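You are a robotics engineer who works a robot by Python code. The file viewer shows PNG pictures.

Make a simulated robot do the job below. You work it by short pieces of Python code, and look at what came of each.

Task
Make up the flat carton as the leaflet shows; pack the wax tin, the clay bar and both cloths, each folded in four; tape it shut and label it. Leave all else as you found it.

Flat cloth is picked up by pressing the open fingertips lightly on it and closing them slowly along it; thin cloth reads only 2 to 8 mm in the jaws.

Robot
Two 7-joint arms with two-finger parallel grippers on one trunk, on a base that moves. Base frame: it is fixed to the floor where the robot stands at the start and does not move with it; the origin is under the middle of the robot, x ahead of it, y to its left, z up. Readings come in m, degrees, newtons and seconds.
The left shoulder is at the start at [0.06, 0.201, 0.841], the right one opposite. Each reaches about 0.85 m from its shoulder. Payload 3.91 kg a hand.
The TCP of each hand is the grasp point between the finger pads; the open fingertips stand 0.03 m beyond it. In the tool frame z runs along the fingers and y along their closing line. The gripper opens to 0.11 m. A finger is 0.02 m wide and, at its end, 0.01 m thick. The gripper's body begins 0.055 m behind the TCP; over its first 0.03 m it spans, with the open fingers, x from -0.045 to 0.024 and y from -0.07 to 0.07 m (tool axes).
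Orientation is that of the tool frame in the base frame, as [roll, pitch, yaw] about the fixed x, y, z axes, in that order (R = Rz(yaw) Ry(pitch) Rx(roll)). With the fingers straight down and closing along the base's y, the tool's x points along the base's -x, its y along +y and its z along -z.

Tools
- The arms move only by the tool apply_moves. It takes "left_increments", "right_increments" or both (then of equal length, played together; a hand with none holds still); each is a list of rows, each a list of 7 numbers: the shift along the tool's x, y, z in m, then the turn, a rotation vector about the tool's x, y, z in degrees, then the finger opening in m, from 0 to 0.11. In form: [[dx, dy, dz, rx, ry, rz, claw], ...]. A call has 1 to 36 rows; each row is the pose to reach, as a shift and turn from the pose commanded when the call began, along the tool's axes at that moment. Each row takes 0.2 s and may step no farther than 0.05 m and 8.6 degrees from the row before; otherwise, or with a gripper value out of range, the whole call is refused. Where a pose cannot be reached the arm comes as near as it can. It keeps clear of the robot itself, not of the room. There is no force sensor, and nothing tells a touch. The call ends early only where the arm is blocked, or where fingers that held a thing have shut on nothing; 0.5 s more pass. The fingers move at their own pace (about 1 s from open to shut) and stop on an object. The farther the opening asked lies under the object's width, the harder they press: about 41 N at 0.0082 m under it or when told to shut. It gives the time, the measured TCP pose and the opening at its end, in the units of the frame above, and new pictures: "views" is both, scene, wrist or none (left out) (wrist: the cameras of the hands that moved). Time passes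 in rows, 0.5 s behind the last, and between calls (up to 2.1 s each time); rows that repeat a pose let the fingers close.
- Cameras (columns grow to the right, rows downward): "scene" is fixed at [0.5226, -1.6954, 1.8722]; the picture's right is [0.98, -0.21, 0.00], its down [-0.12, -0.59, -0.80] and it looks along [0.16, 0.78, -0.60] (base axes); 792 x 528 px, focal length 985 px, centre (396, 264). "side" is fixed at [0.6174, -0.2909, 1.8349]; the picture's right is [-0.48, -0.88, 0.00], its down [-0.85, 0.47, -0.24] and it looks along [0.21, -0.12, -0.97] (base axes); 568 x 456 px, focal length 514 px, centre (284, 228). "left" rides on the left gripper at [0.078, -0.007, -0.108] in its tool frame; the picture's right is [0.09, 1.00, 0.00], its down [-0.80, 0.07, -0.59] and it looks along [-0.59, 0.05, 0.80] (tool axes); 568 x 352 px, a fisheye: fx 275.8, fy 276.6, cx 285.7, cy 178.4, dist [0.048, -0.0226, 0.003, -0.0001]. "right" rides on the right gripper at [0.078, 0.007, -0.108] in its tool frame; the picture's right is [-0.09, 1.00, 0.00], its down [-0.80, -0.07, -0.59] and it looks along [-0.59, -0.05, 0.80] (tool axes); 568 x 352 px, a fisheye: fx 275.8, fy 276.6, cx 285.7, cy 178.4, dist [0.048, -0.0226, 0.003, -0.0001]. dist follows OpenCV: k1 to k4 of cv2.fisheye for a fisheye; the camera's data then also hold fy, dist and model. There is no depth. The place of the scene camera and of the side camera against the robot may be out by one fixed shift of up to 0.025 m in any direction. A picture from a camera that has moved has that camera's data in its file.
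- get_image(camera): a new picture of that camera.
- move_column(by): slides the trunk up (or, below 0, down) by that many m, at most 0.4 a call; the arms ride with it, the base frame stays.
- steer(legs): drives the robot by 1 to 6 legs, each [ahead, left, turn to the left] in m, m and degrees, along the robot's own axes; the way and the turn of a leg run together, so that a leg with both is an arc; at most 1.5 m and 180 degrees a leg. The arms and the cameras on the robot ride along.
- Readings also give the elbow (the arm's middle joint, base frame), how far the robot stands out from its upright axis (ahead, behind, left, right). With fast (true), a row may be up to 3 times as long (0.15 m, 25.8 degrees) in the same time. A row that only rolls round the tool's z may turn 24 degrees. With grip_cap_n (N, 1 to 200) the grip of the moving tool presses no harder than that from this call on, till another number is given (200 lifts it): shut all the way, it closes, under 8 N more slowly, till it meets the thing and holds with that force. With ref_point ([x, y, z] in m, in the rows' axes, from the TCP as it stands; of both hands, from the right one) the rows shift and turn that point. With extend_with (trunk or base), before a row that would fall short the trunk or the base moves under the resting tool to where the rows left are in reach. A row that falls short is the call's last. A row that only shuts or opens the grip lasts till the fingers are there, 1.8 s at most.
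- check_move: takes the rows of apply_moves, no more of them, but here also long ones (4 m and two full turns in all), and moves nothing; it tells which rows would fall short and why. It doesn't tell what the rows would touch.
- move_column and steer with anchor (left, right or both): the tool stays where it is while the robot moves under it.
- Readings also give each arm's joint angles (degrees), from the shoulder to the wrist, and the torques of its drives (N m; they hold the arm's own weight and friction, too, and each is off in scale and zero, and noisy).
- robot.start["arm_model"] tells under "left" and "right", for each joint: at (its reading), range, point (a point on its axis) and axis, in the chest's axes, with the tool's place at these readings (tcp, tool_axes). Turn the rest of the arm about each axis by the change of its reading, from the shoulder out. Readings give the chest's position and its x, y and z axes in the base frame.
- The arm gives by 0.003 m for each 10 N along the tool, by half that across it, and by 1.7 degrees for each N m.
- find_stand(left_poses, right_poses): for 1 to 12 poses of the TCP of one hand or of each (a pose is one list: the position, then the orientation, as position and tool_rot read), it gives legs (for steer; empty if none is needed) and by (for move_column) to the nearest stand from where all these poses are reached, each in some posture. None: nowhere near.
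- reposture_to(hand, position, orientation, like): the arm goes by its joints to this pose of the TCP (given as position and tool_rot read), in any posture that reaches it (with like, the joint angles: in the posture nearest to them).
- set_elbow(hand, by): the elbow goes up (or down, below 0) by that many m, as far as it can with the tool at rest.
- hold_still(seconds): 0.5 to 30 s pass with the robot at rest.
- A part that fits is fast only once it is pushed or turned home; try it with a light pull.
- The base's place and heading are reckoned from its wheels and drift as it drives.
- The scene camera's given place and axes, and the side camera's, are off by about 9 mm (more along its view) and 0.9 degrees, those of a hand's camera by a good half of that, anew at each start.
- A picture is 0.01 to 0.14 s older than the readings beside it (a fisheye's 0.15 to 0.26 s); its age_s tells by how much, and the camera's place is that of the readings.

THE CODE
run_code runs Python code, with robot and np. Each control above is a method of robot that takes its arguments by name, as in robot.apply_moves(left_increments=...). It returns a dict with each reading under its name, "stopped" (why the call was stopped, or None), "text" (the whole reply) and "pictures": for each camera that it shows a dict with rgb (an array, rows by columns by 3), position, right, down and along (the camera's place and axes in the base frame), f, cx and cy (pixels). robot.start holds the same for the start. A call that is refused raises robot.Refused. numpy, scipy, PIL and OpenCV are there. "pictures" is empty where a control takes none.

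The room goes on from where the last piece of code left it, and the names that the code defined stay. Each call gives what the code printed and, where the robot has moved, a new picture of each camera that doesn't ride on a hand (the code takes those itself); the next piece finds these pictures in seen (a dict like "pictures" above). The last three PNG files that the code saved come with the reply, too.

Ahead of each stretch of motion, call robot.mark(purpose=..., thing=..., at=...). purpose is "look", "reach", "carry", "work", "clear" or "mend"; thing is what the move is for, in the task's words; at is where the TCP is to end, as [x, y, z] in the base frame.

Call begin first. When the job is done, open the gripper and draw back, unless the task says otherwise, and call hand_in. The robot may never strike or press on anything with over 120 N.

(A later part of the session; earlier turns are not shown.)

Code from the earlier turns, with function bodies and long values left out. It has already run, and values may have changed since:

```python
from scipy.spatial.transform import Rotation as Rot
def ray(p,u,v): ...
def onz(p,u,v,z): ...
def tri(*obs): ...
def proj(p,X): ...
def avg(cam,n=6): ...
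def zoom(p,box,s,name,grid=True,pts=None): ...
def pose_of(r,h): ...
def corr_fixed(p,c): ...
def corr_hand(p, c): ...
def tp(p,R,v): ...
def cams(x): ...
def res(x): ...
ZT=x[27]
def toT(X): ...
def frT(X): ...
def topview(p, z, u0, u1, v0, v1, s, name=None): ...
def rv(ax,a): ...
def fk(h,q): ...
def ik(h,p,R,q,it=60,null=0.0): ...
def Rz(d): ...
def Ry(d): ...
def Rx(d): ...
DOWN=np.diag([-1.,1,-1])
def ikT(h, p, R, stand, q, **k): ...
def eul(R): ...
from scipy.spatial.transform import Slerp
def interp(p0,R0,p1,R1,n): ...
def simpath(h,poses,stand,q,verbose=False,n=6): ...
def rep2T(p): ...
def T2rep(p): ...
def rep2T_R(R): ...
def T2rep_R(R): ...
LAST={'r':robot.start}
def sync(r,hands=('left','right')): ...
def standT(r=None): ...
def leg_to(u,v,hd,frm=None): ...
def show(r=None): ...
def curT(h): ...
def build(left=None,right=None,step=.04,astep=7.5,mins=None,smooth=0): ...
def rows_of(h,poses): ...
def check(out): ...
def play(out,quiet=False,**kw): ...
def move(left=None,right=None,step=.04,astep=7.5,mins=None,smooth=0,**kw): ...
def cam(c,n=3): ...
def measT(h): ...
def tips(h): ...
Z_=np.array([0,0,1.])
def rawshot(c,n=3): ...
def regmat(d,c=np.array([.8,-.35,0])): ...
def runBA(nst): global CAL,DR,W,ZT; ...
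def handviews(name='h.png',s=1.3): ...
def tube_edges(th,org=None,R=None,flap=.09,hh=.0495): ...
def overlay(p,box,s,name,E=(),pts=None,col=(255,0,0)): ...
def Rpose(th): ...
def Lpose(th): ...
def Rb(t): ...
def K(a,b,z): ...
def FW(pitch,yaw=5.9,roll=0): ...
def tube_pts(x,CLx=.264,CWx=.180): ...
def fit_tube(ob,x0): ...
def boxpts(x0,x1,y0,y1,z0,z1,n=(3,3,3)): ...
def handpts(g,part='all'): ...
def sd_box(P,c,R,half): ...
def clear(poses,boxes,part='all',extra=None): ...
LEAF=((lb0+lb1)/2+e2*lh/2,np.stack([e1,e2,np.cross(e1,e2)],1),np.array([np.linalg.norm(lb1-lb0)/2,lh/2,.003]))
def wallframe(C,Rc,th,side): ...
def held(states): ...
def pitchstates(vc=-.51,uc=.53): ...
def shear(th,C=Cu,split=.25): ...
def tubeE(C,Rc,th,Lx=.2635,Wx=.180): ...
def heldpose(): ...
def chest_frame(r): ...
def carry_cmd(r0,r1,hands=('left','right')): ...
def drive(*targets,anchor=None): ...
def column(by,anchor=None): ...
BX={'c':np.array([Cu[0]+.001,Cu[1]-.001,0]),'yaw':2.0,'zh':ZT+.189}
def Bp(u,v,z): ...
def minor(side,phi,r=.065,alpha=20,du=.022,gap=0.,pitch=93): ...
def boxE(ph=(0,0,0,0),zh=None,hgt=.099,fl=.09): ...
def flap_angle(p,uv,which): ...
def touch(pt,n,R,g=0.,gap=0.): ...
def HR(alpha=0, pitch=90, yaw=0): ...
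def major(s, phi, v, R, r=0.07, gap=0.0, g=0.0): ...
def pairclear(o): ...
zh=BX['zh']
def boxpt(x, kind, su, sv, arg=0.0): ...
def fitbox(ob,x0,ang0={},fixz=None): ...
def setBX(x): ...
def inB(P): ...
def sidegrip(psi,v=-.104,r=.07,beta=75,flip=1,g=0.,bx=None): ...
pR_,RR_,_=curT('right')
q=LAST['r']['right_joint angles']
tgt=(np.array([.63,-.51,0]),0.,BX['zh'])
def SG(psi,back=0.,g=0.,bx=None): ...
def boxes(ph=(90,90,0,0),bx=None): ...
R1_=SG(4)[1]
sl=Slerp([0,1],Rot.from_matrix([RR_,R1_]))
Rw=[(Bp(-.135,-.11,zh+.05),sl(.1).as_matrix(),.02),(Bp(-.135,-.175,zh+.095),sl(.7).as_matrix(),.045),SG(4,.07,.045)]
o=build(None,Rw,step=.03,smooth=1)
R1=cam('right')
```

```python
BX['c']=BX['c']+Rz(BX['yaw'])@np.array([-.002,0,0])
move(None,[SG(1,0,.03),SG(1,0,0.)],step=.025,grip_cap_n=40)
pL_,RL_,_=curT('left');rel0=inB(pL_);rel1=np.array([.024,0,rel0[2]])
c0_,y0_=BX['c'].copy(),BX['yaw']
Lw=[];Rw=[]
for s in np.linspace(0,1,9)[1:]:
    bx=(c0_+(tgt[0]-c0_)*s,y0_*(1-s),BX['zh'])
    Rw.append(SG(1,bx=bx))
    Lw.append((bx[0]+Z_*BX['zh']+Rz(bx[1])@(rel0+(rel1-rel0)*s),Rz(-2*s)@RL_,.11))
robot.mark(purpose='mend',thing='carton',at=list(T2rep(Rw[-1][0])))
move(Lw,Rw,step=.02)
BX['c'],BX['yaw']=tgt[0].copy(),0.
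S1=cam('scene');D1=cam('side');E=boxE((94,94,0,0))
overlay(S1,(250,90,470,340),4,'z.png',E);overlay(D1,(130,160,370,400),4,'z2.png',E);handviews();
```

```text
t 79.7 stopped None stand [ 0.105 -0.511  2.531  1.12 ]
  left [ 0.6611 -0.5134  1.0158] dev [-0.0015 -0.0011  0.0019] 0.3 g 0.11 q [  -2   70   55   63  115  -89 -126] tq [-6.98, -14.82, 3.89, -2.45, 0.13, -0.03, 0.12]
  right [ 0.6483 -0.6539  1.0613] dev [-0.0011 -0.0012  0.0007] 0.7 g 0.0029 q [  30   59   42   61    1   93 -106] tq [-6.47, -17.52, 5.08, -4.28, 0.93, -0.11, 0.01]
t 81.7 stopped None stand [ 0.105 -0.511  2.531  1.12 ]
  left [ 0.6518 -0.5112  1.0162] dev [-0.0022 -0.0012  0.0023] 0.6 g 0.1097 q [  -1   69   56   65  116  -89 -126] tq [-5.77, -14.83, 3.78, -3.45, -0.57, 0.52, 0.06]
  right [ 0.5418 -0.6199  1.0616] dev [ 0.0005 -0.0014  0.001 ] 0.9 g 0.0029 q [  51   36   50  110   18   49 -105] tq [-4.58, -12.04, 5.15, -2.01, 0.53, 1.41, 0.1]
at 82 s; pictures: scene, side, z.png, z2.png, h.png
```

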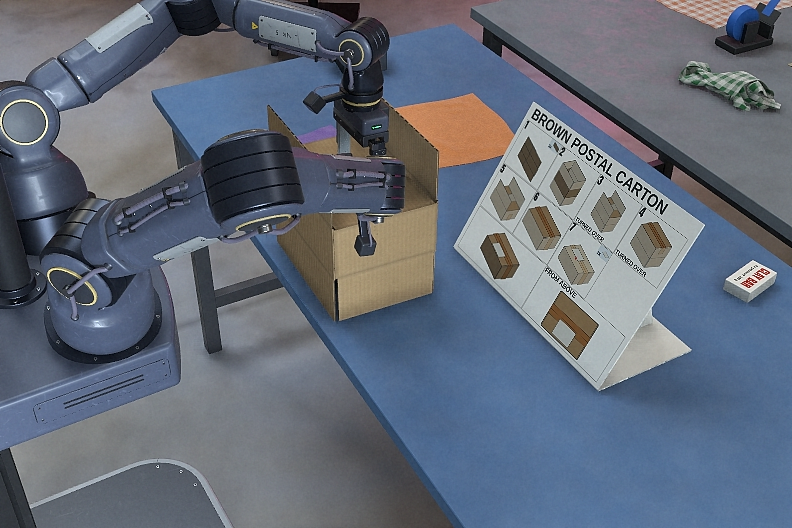

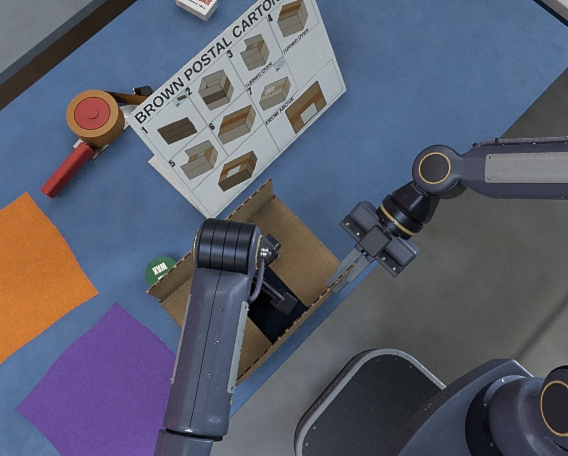

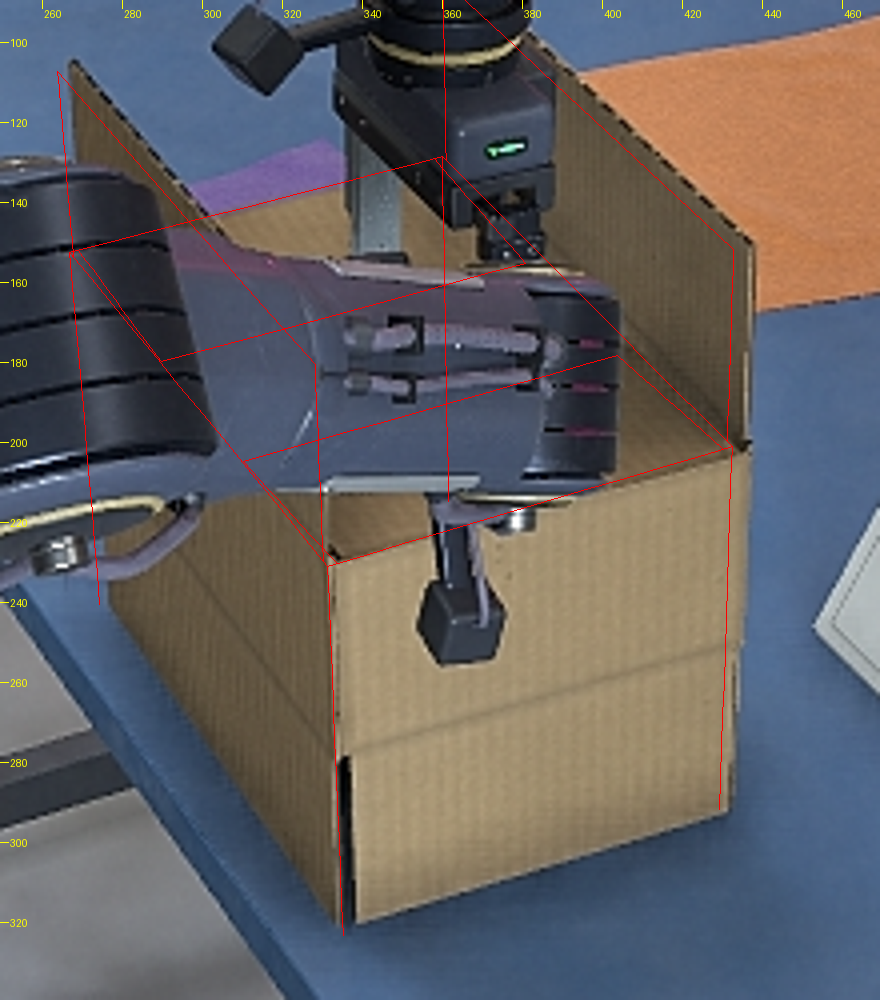

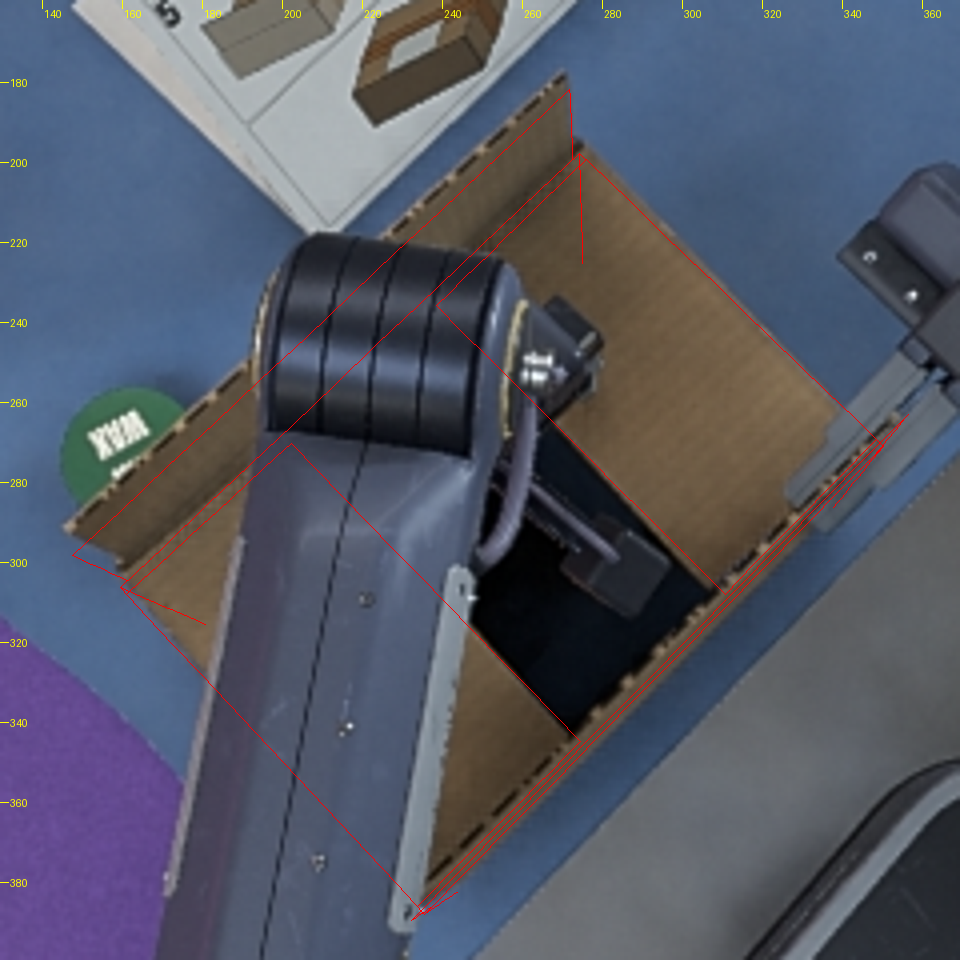

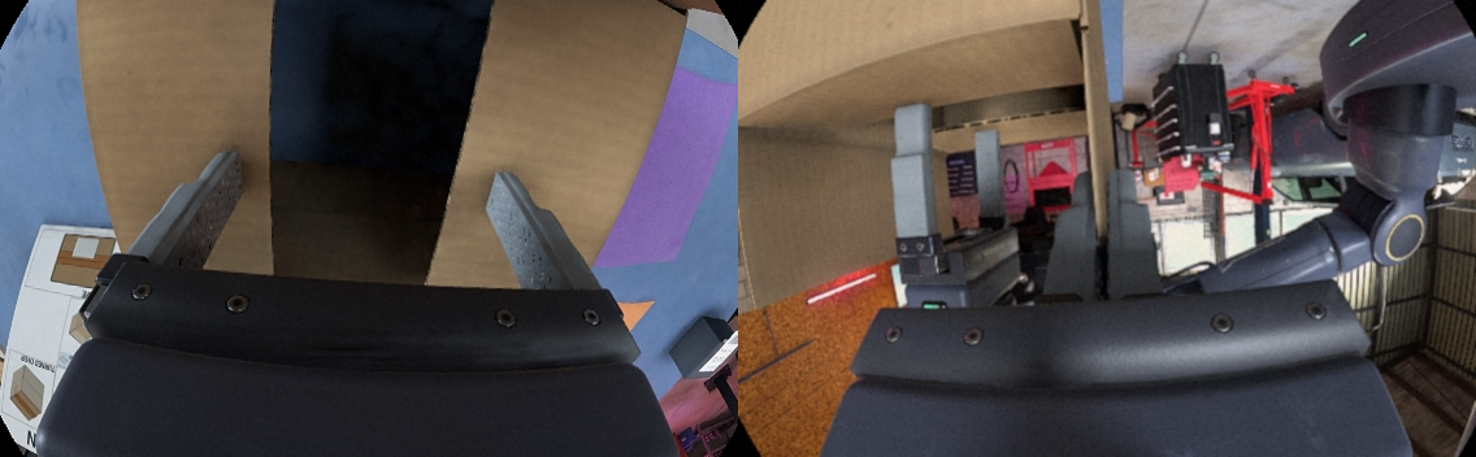

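```python
def SGh(psi,back=0.,g=0.):
    p,R,_=SG(1);hp=Bp(-.09,0,BX['zh']+.002);Q=Rz(BX['yaw'])@Ry(psi-1)@Rz(-BX['yaw'])
    R2=Q@R;return (hp+Q@(p-hp)-R2[:,2]*back,R2,g)
o=build(None,[SGh(p) for p in np.linspace(8,62,9)]);check(o);print(pairclear(o))
robot.mark(purpose='work',thing='near long bottom flap',at=list(T2rep(SGh(62)[0])))
play({'right':o['right'][:4]})
```

```text
9 rows: every row is in reach
[0.071 0.064 0.058 0.054 0.052 0.05  0.045 0.042 0.039]
t 82.9 stopped None stand [ 0.105 -0.511  2.531  1.12 ]
  left [ 0.6529 -0.5113  1.0158] dev [-0.0011 -0.0013  0.0019] 0.5 g 0.1097 q [  -1   69   56   65  115  -88 -126] tq [-6.2, -14.96, 4.08, -2.72, -0.19, 0.1, -0.01]
  right [ 0.5733 -0.62    1.0537] dev [-0.0003 -0.0015  0.0015] 0.6 g 0.0029 q [ 38  45  39  92  16  68 -81] tq [-4.63, -14.37, 5.24, -1.56, 0.8, 1.04, 0.29]
at 83 s; pictures: scene, side
```

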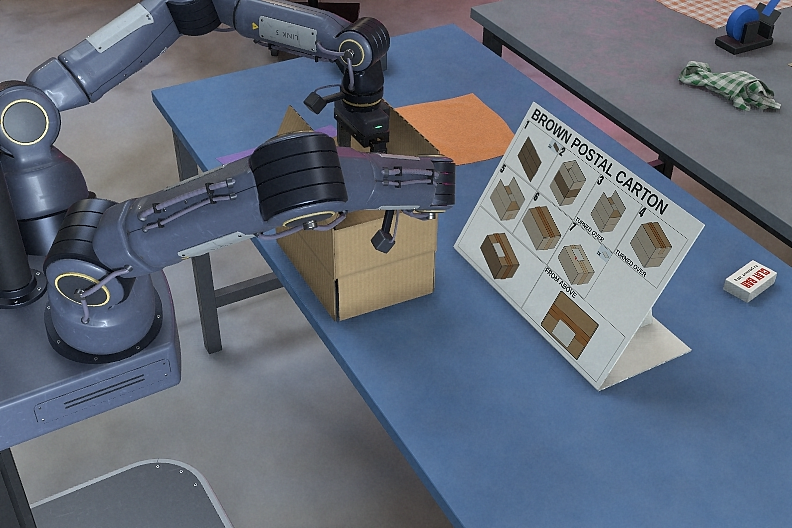

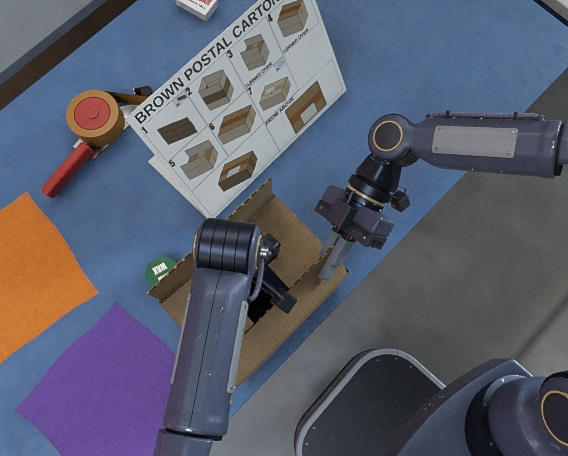

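```python
play({'right':o['right'][4:]})
zh=BX['zh']
def majorF(phi,v,R,r=.066,gap=0.,hu=.094):
    a=np.radians(phi);Y=Rz(BX['yaw'])
    d=Y@np.array([-np.sin(a),0,np.cos(a)]);n=Y@np.array([np.cos(a),0,np.sin(a)])
    return touch(Bp(hu,v,BX['zh']+.003)+d*r,n,R,0.,gap)
Rf=HR(12,85)
Lw=[(Bp(.028,0,zh+.075),HR(0,90),.09),(Bp(.04,.01,zh+.14),HR(5,86),.03),(Bp(.125,.02,zh+.14),HR(12,83),0.)]
Lw2=[majorF(0,.02,Rf,gap=.018)]+[majorF(p,.02,Rf) for p in range(0,91,10)]
o=build(Lw+Lw2,None,step=.03,mins=[2,2,3,2]+[1]*10);check(o);print(pairclear(o));print(clear(o['left'],boxes((90,90,62,-2))[1:]+[LEAF]))
simpath('left',[w[:2] for w in Lw+Lw2[::5]],standT(),LAST['r']['left_joint angles'],True);
```

```text
t 84.3 stopped None stand [ 0.105 -0.511  2.531  1.12 ]
  left [ 0.6527 -0.5113  1.0161] dev [-0.0013 -0.0013  0.0022] 0.6 g 0.1097 q [  -1   69   56   65  115  -88 -126] tq [-6.42, -15.06, 4.1, -2.81, -0.16, 0.39, 0.03]
  right [ 0.6024 -0.6204  1.0247] dev [-0.0003 -0.0019  0.0018] 0.5 g 0.0029 q [ 30  60  31  73  20  88 -55] tq [-7.3, -15.65, 5.12, -1.29, 0.63, 0.85, 0.07]
20 rows: every row is in reach
[0.047 0.056 0.075 0.094 0.116 0.134 0.151 0.167 0.156 0.146 0.139 0.135 0.132 0.128 0.124 0.115 0.108 0.103 0.095 0.084]
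[ 0.026  0.028  0.04   0.044  0.043  0.021  0.017  0.03   0.021  0.017 -0.001  0.006 -0.002  0.009  0.02   0.03   0.038  0.033  0.028  0.024]
left [ 0.658 -0.51   1.063] err 0.0000 mar 22 [  -4.   67.   58.   60.  114.  -93. -129.] elb [ 0.46 -0.27  1.25]
left [ 0.67  -0.5    1.128] err 0.0000 mar 20 [  -3.   63.   63.   57.  115.  -95. -131.] elb [ 0.45 -0.25  1.27]
left [ 0.755 -0.49   1.128] err 0.0001 mar 21 [  -8.   71.   67.   30.  109.  -94. -148.] elb [ 0.47 -0.3   1.24]
left [ 0.751 -0.484  1.086] err 0.0001 mar 23 [  -3.   74.   69.   37.  107.  -92. -146.] elb [ 0.48 -0.28  1.22]
left [ 0.687 -0.484  1.078] err 0.0000 mar 28 [   7.   68.   70.   63.  111.  -87. -132.] elb [ 0.46 -0.21  1.23]
left [ 0.655 -0.484  1.024] err 0.0000 mar 36 [  12.   68.   67.   76.  110.  -79. -125.] elb [ 0.46 -0.19  1.22]
at 84 s; pictures: scene, side
```

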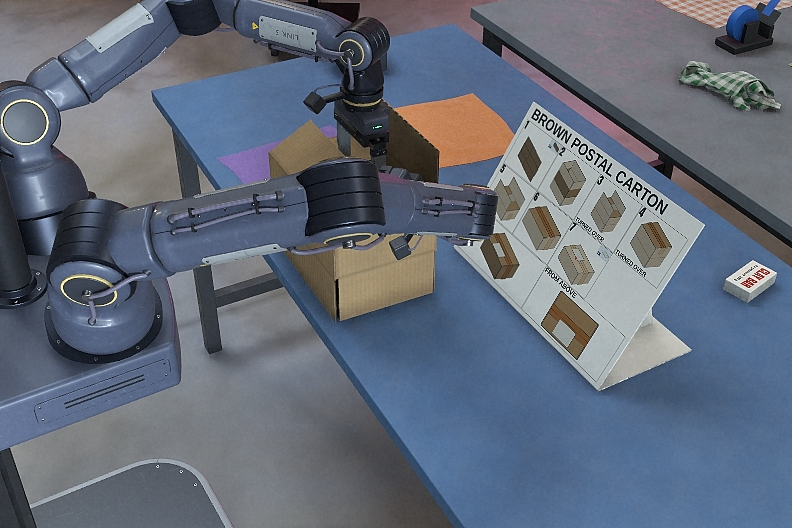

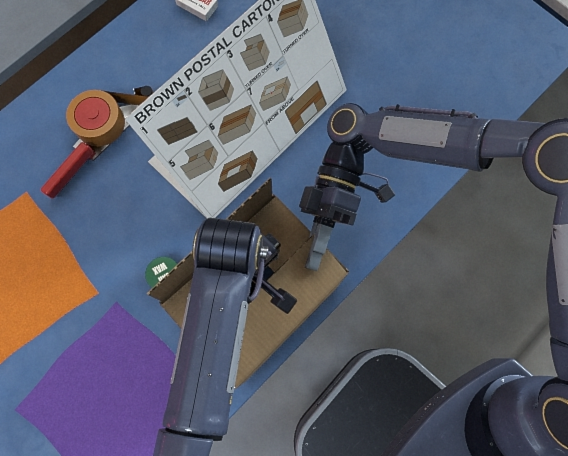

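```python
robot.mark(purpose='reach',thing='far long bottom flap',at=list(T2rep(Lw2[0][0])))
move(Lw+Lw2[:1],None,step=.03,mins=[2,2,3,2])
handviews();
```

```text
t 86.9 stopped None stand [ 0.105 -0.511  2.531  1.12 ]
  left [ 0.75   -0.4847  1.0871] dev [-0.0009 -0.0009  0.0012] 0.3 g 0.0286 q [  -3   70   61   41  116  -89 -145] tq [-7.45, -17.39, 3.8, -2.37, 0.21, 0.06, 0.1]
  right [ 0.6016 -0.6188  1.0246] dev [-0.0011 -0.0003  0.0017] 0.3 g 0.0029 q [ 30  60  31  73  20  88 -55] tq [-5.21, -16.16, 4.26, -2.84, 0.75, 0.52, 0.1]
at 87 s; pictures: scene, side, h.png
```

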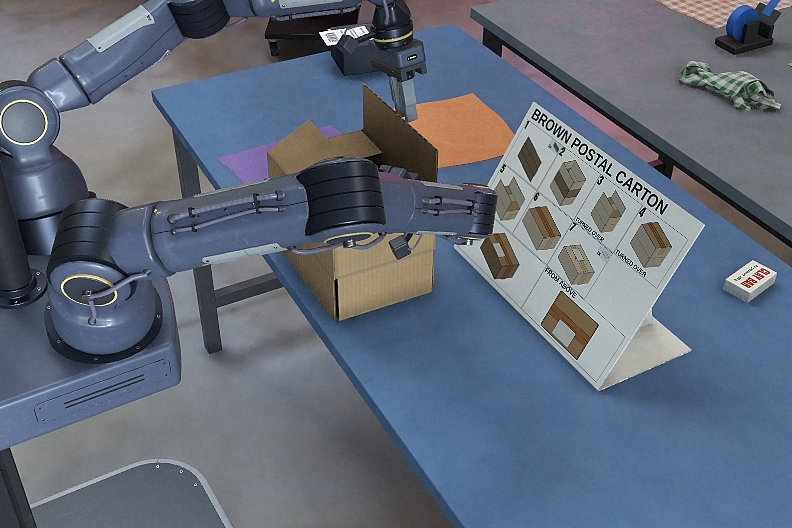

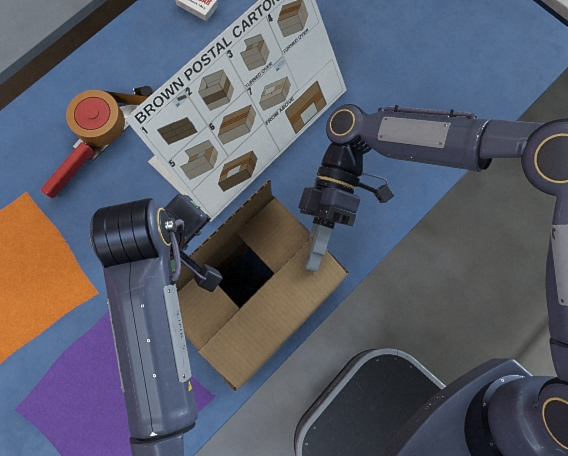

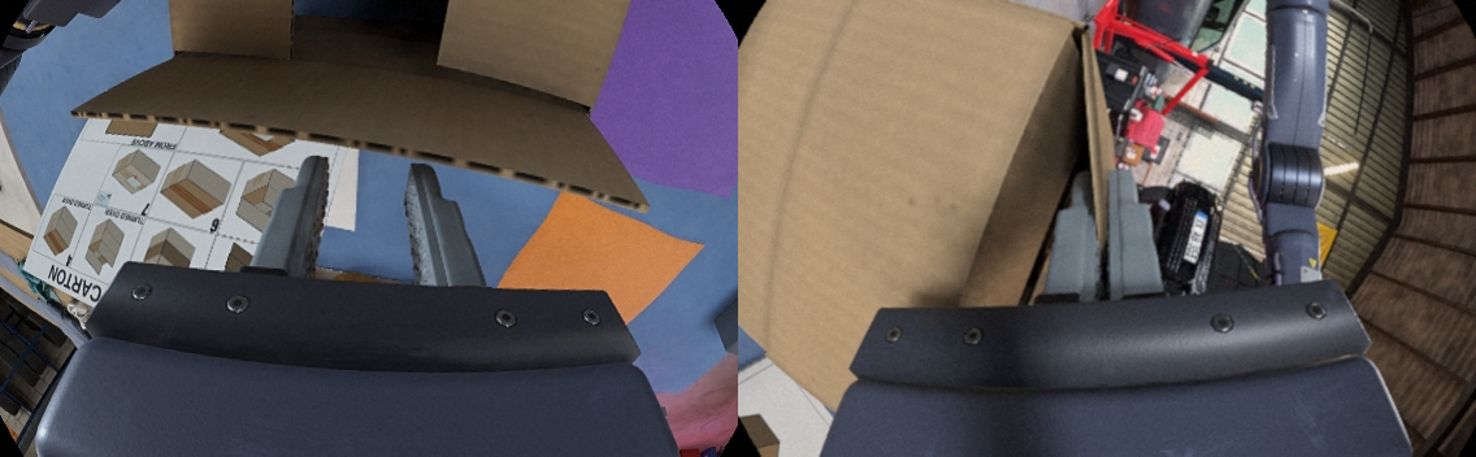

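```python
robot.mark(purpose='work',thing='far long bottom flap',at=list(T2rep(Lw2[-1][0])))
move(Lw2[1:],None,step=.03,mins=[2]+[1]*9)
handviews();
```

```text
t 89.9 stopped None stand [ 0.105 -0.511  2.531  1.12 ]
  left [ 0.6552 -0.485   1.0283] dev [-0.0002 -0.0012  0.004 ] 0.6 g 0.0 q [  11   64   62   78  115  -74 -126] tq [-5.44, -12.34, 3.63, -0.63, 0.71, -0.91, 0.17]
  right [ 0.5995 -0.6186  1.0242] dev [-0.0032 -0.0001  0.0013] 1.5 g 0.0029 q [ 29  60  30  72  19  90 -55] tq [-4.62, -17.23, 4.7, -5.3, 1.53, -0.79, 0.11]
at 90 s; pictures: scene, side, h.png
```

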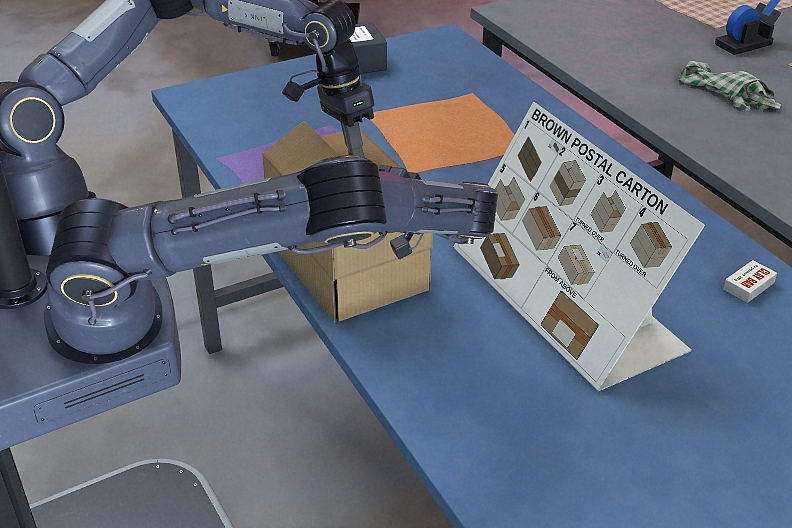

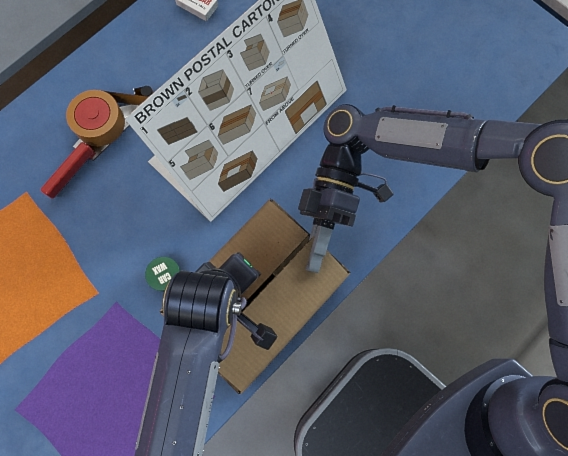

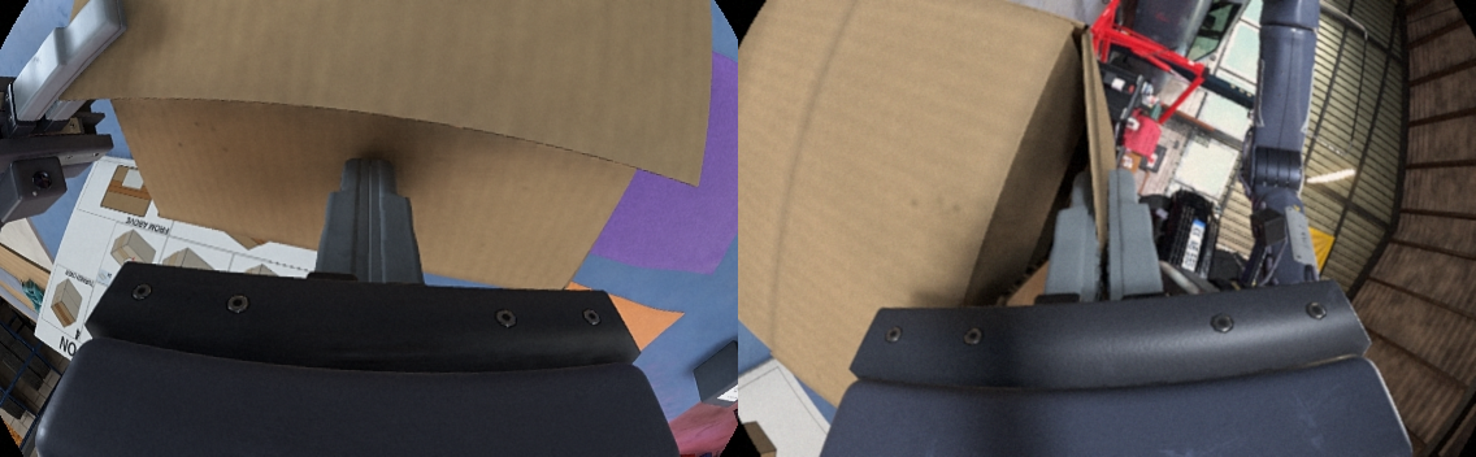

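```python
robot.mark(purpose='clear',thing='near long bottom flap',at=list(T2rep(SGh(58,.08)[0])))
move(None,[SGh(60,0,.022),SGh(58,.02,.03),SGh(55,.085,.03)],step=.025,mins=[3,1,3])
S1=cam('scene');D1=cam('side');E=boxE((90,90,58,90))
overlay(S1,(250,90,470,340),4,'z.png',E);overlay(D1,(130,160,370,400),4,'z2.png',E);handviews();
```

```text
t 92.2 stopped None stand [ 0.105 -0.511  2.531  1.12 ]
  left [ 0.6541 -0.4851  1.0274] dev [-0.0012 -0.0013  0.0031] 0.5 g 0.0 q [  11   64   62   78  115  -74 -126] tq [-5.55, -13.29, 3.72, -2.09, 0.03, -0.33, 0.12]
  right [ 0.632  -0.6917  1.0556] dev [-0.0009  0.0004  0.0009] 0.7 g 0.0296 q [ 33  59  31  61  18 100 -58] tq [-5.45, -18.8, 4.55, -3.73, 0.95, 0.48, 0.04]
at 92 s; pictures: scene, side, z.png, z2.png, h.png
```

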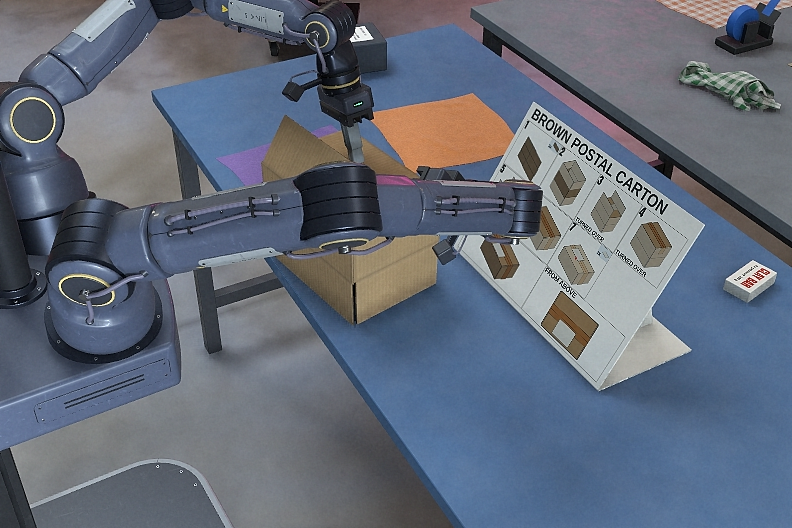

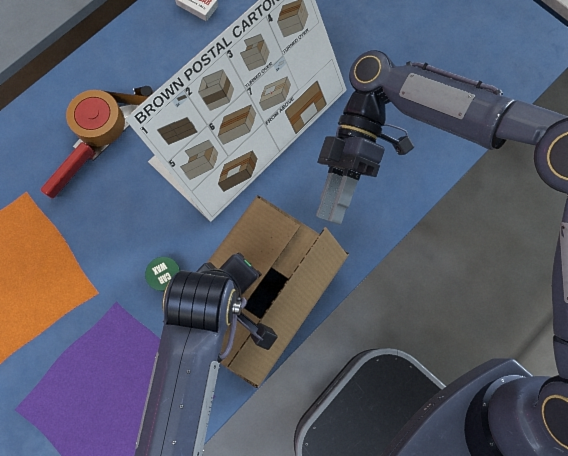

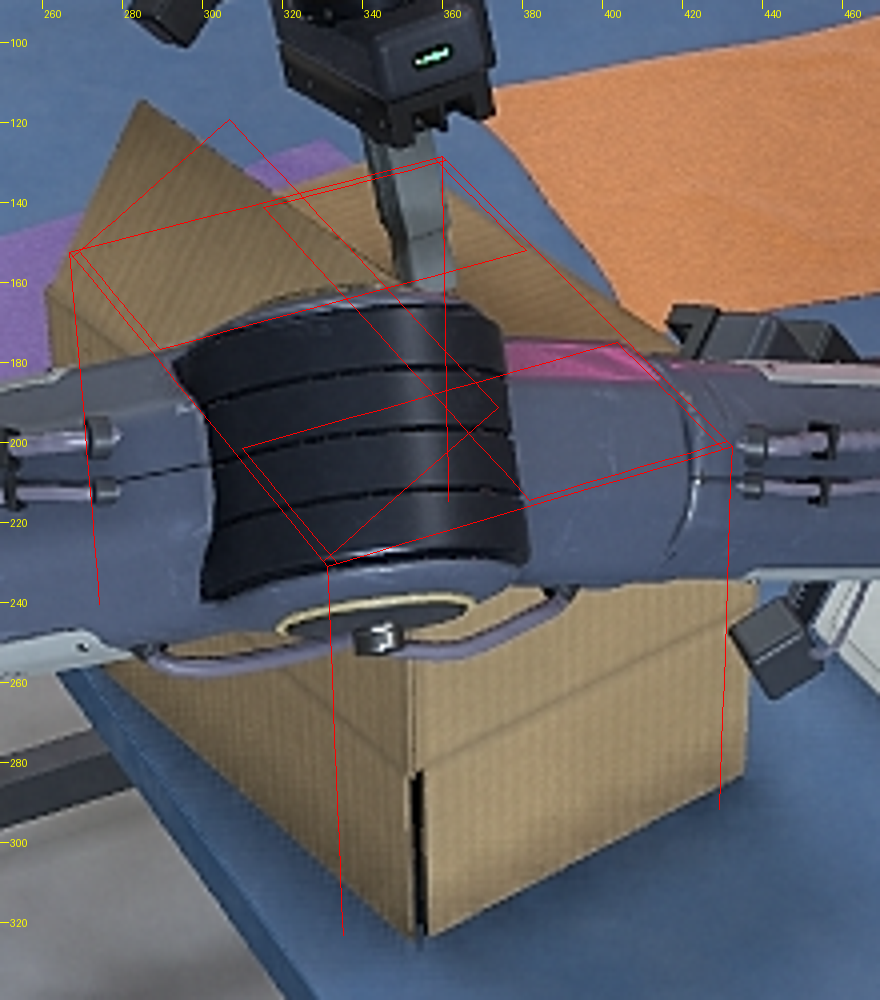

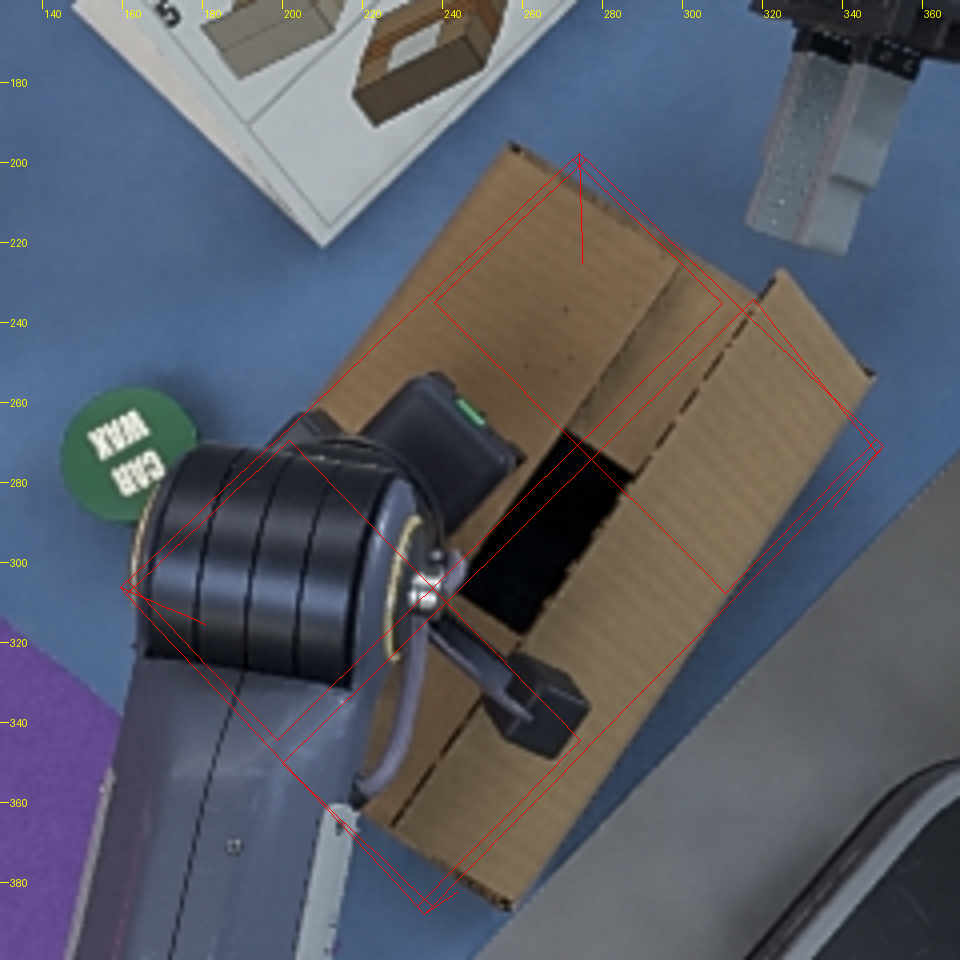

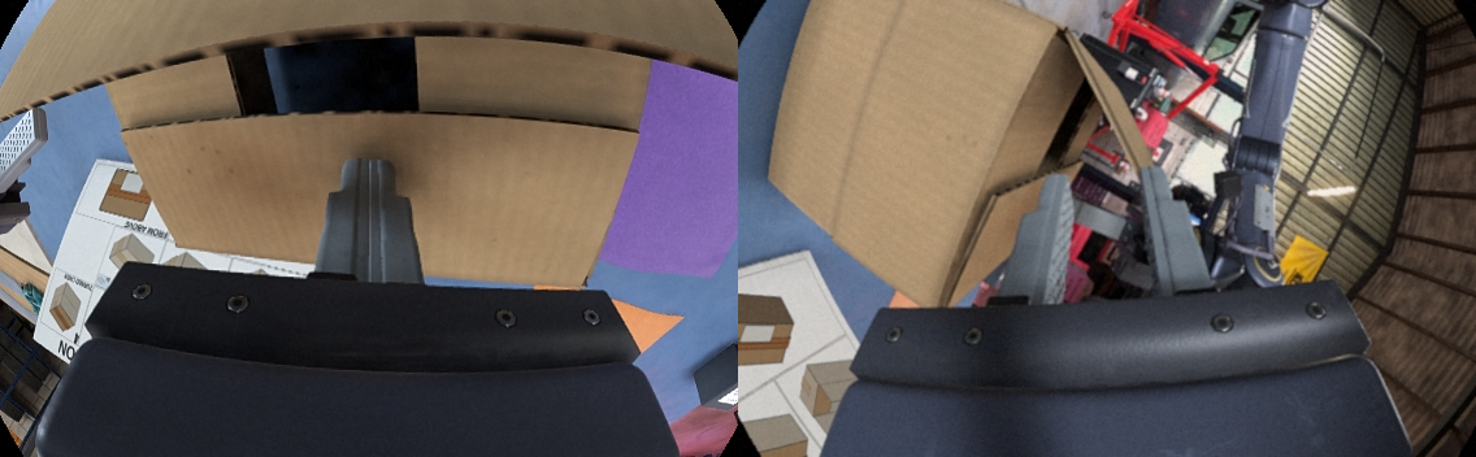

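```python
def boxpt(x,kind,su,sv,arg=0.):
    a,b=.0915,.13175;sh=np.radians(x[3]);Y=Rz(x[2]);c=np.array([x[0],x[1],0])
    base=np.array([su*a*np.cos(sh),sv*b-su*a*np.sin(sh),x[4]])
    if kind=='h': q=base+[0,0,arg]
    elif kind=='M':
        t=np.radians(arg);q=base+np.array([-su*.09*np.sin(t),-sv*.003,.003+.09*np.cos(t)])
    elif kind=='m':
        t=np.radians(arg);n=np.array([-np.sin(sh),-np.cos(sh),0])*sv
        q=base-su*.004*np.array([np.cos(sh),-np.sin(sh),0])+n*.09*np.sin(t)+Z_*.09*np.cos(t)
    return c+Y@q
L1=cam('left')
ob=[(D1,('h',1,-1,0),(257,195)),(D1,('h',-1,-1,0),(348,253)),(D1,('h',-1,1,0),(257,387)),(D1,('M',-1,-1,'n'),(324,226.5)),(D1,('M',-1,1,'n'),(227.5,366)),(S1,('M',-1,1,'n'),(284.5,114)),(S1,('h',-1,1,0),(261,162)),(S1,('h',-1,-1,-.099),(353.5,282)),(S1,('h',1,-1,-.099),(437,240)),(S1,('h',1,-1,-.189),(435.5,283)),(L1,('M',1,-1,'f'),(122/1.3,129/1.3)),(L1,('M',1,1,'f'),(638/1.3,131/1.3))]
xb,an=fitbox(ob,[.62,-.51,11,0,zh],{'n':37,'f':88},fixz=.988)
setBX(xb);print(inB(tips('left')));print(boxpt(xb,'h',-1,1))
```

```text
[ 0.6308 -0.5139 10.2345 -1.271   0.9881] {'n': np.float64(35.5), 'f': np.float64(90.7)} [ 0.8 -0.3 -0.1 -0.6 -0.4  0.1  1.  -1.4 -1.4  0.6 -0.4  0.  -0.8  0.  -0.8  1.5  1.3  1.   1.2 -0.5  1.3  0.3  1.8 -0.4  0.2 -0.1]
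[[0.0393 0.0158 0.011 ]
 [0.0197 0.019  0.0093]
 [0.0378 0.0072 0.0129]
 [0.0181 0.0103 0.0112]
 [0.0393 0.0158 0.011 ]
 [0.0197 0.019  0.0093]
 [0.0409 0.0244 0.009 ]
 [0.0212 0.0276 0.0073]]
[ 0.5178 -0.4025  0.9881]
at 92 s; pictures: none, as the robot has not moved
```

```python
zh=BX['zh']
def majorS(s,phi,v,R,r=.068,gap=0.):
    a=np.radians(phi);Y=Rz(BX['yaw'])
    d=Y@np.array([-s*np.sin(a),0,np.cos(a)]);n=Y@np.array([s*np.cos(a),0,np.sin(a)])
    return touch(Bp(s*.0915,v,BX['zh']+.004)+d*r,n,R,0.,gap)
Rm=HR(-35,85);pR_,RR_,_=curT('right');sl=Slerp([0,1],Rot.from_matrix([RR_,Rm]))
Rw=[(Bp(-.03,-.18,zh+.115),sl(.5).as_matrix(),0.),(Bp(-.07,-.125,zh+.115),Rm,0.),majorS(-1,35,-.09,Rm,gap=.012)]+[majorS(-1,p,-.09,Rm) for p in(36,45,54,63,72,81,90)]
o=build(None,Rw,step=.03,mins=[3,3,2]+[1]*7);check(o);print(pairclear(o));print(clear(o['right'],boxes((90,90,36,90))))
robot.mark(purpose='work',thing='near long bottom flap',at=list(T2rep(Rw[-1][0])))
play(o)
S1=cam('scene');D1=cam('side');E=boxE((90,90,90,90))
overlay(S1,(250,90,470,340),4,'z.png',E);overlay(D1,(130,160,370,400),4,'z2.png',E);handviews();
```

```text
17 rows: every row is in reach
[0.119 0.119 0.12  0.123 0.112 0.102 0.094 0.089 0.084 0.081 0.076 0.074 0.07  0.068 0.064 0.062 0.06 ]
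[ 0.018  0.025  0.03   0.036  0.027  0.017  0.015  0.022  0.019  0.016  0.003 -0.002 -0.001 -0.001 -0.001 -0.     0.001]
t 96.1 stopped None stand [ 0.105 -0.511  2.531  1.12 ]
  left [ 0.6549 -0.4842  1.0273] dev [-0.0005 -0.0004  0.003 ] 0.4 g 0.0 q [  11   64   62   78  115  -74 -126] tq [-6.23, -13.05, 4.25, -1.02, 0.62, -0.48, 0.15]
  right [ 0.6224 -0.6227  1.0266] dev [-0.0018  0.0013  0.0023] 0.8 g 0.0 q [ 14  37  17  91   7  54 -11] tq [-4.44, -13.29, 2.66, -5.77, 0.18, -0.84, 0.04]
at 96 s; pictures: scene, side, z.png, z2.png, h.png
```

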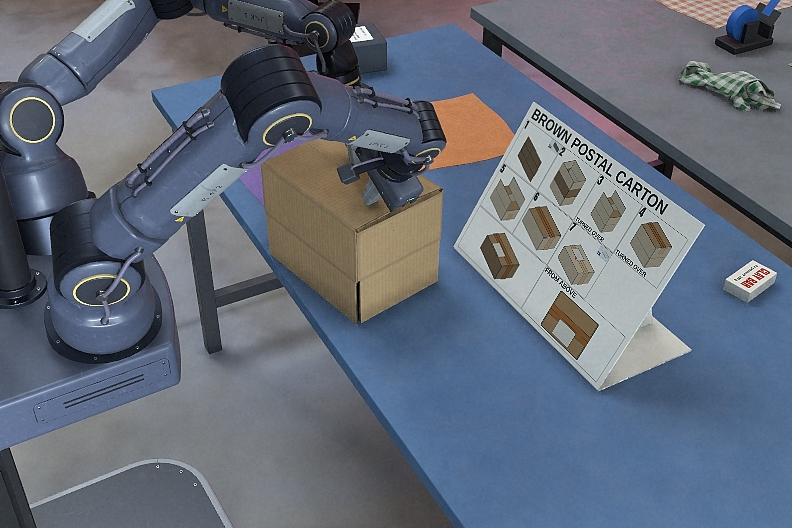

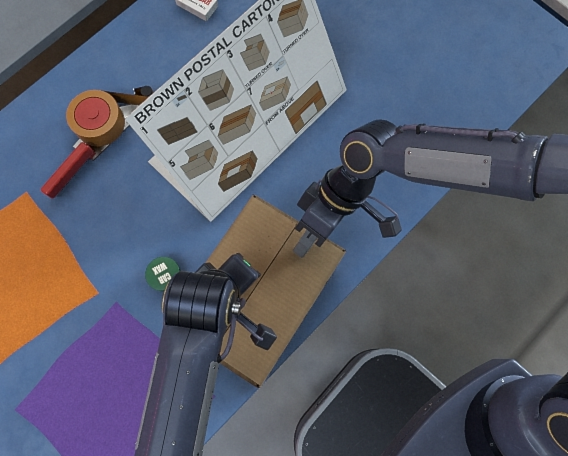

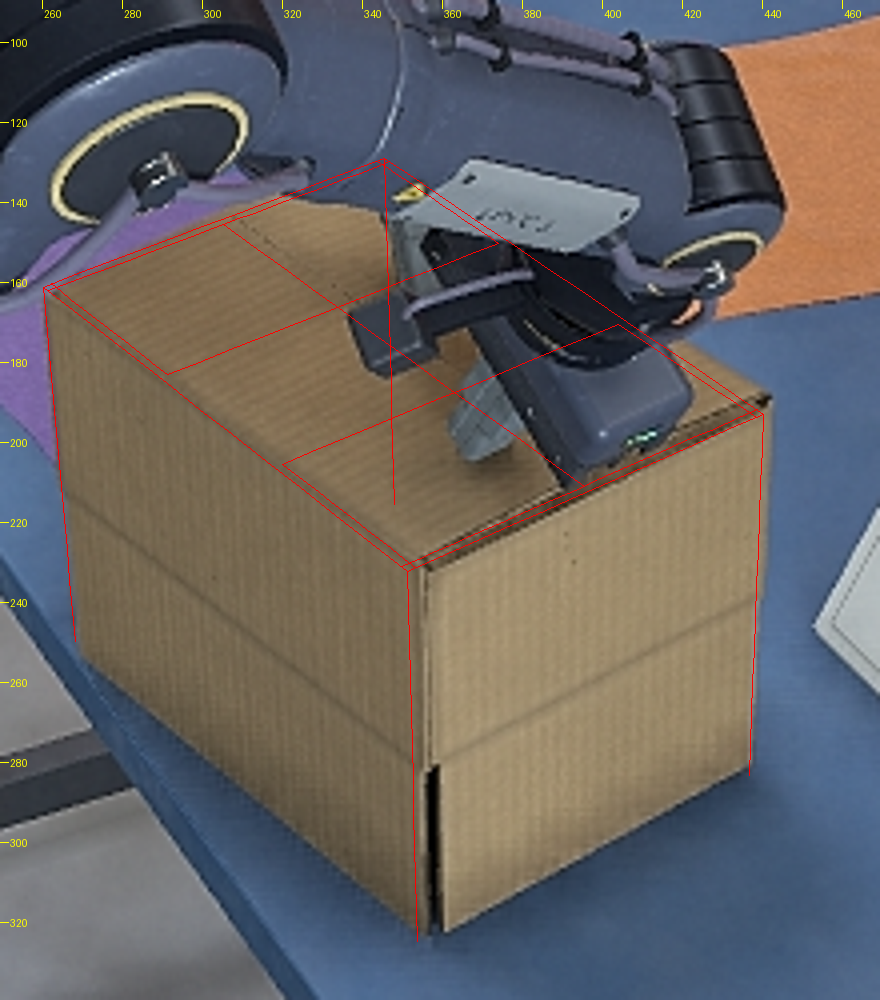

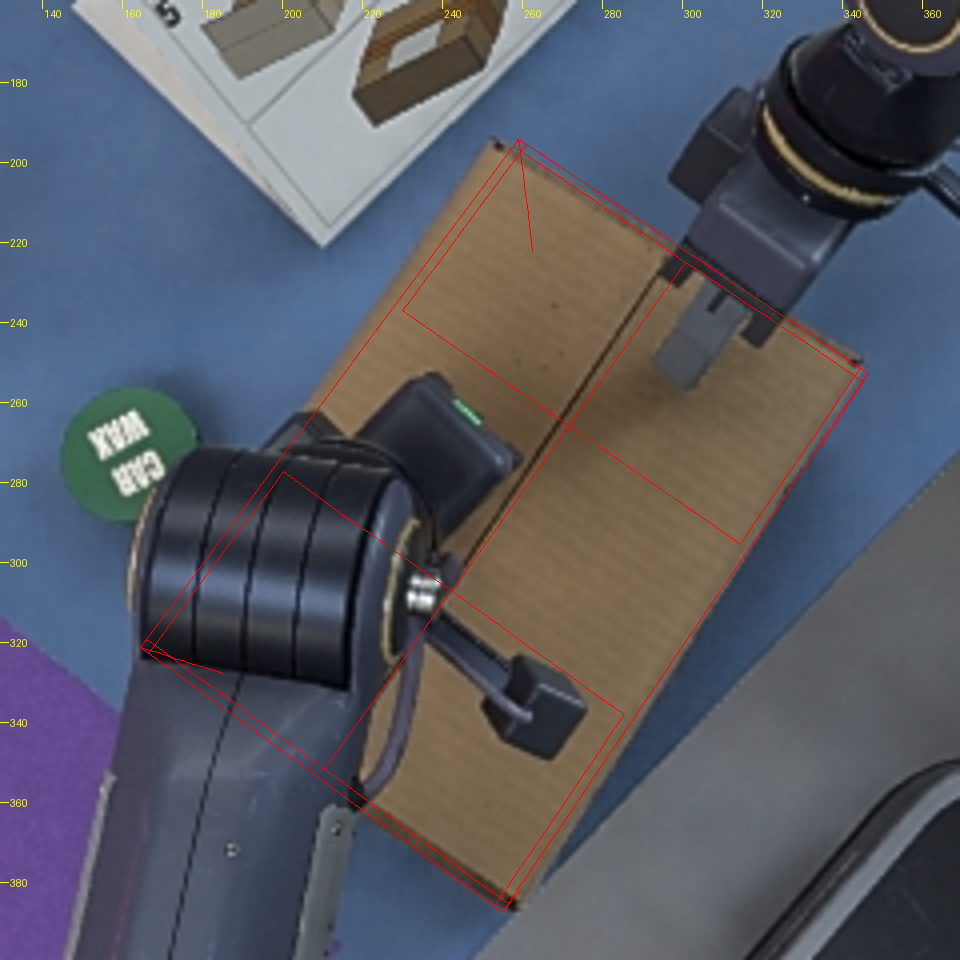

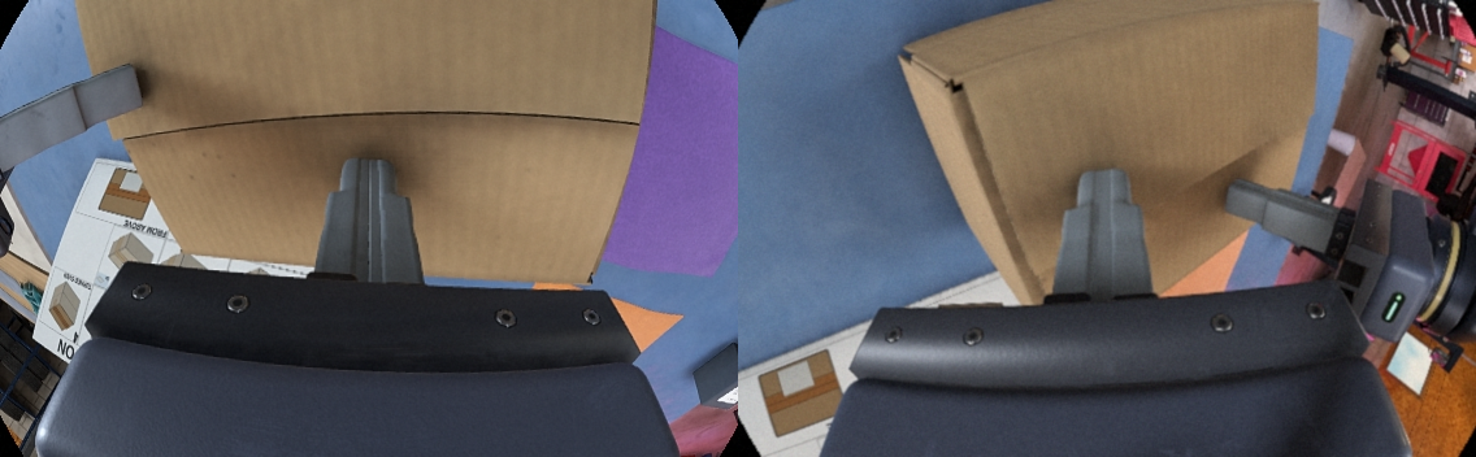

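```python
def rigid(h,c0,c1,dy,n):
    p,R,g=curT(h);return [(c0+(c1-c0)*s+Rz(dy*s)@(p-c0),Rz(dy*s)@R,g) for s in np.linspace(0,1,n+1)[1:]]
c0_=BX['c']+np.array([.003,0,0]);c1_=np.array([.64,-.515,0])
Lw=rigid('left',c0_,c1_,-12.5,5);Rw=rigid('right',c0_,c1_,-12.5,5)
robot.mark(purpose='mend',thing='carton',at=list(T2rep(Rw[-1][0])))
move(Lw,Rw)
BX['c']=c1_.copy();BX['yaw']=0.
S1=cam('scene');D1=cam('side');E=boxE((90,90,90,90))
overlay(S1,(250,90,470,340),4,'z.png',E);overlay(D1,(130,160,370,400),4,'z2.png',E)
```

```text
t 97.6 stopped None stand [ 0.105 -0.511  2.531  1.12 ]
  left [ 0.6648 -0.4909  1.0274] dev [-0.0028 -0.0007  0.0031] 0.7 g 0.0 q [  10   67   63   72  116  -78 -141] tq [-5.85, -14.23, 4.2, -3.35, -0.56, 0.57, 0.08]
  right [ 0.6072 -0.6202  1.0277] dev [0.0005 0.0002 0.0034] 0.4 g 0.0 q [ 14  31  15 101  11  42  -4] tq [-3.11, -10.59, 2.54, -2.62, 0.04, 0.56, 0.07]
at 98 s; pictures: scene, side, z.png, z2.png
```

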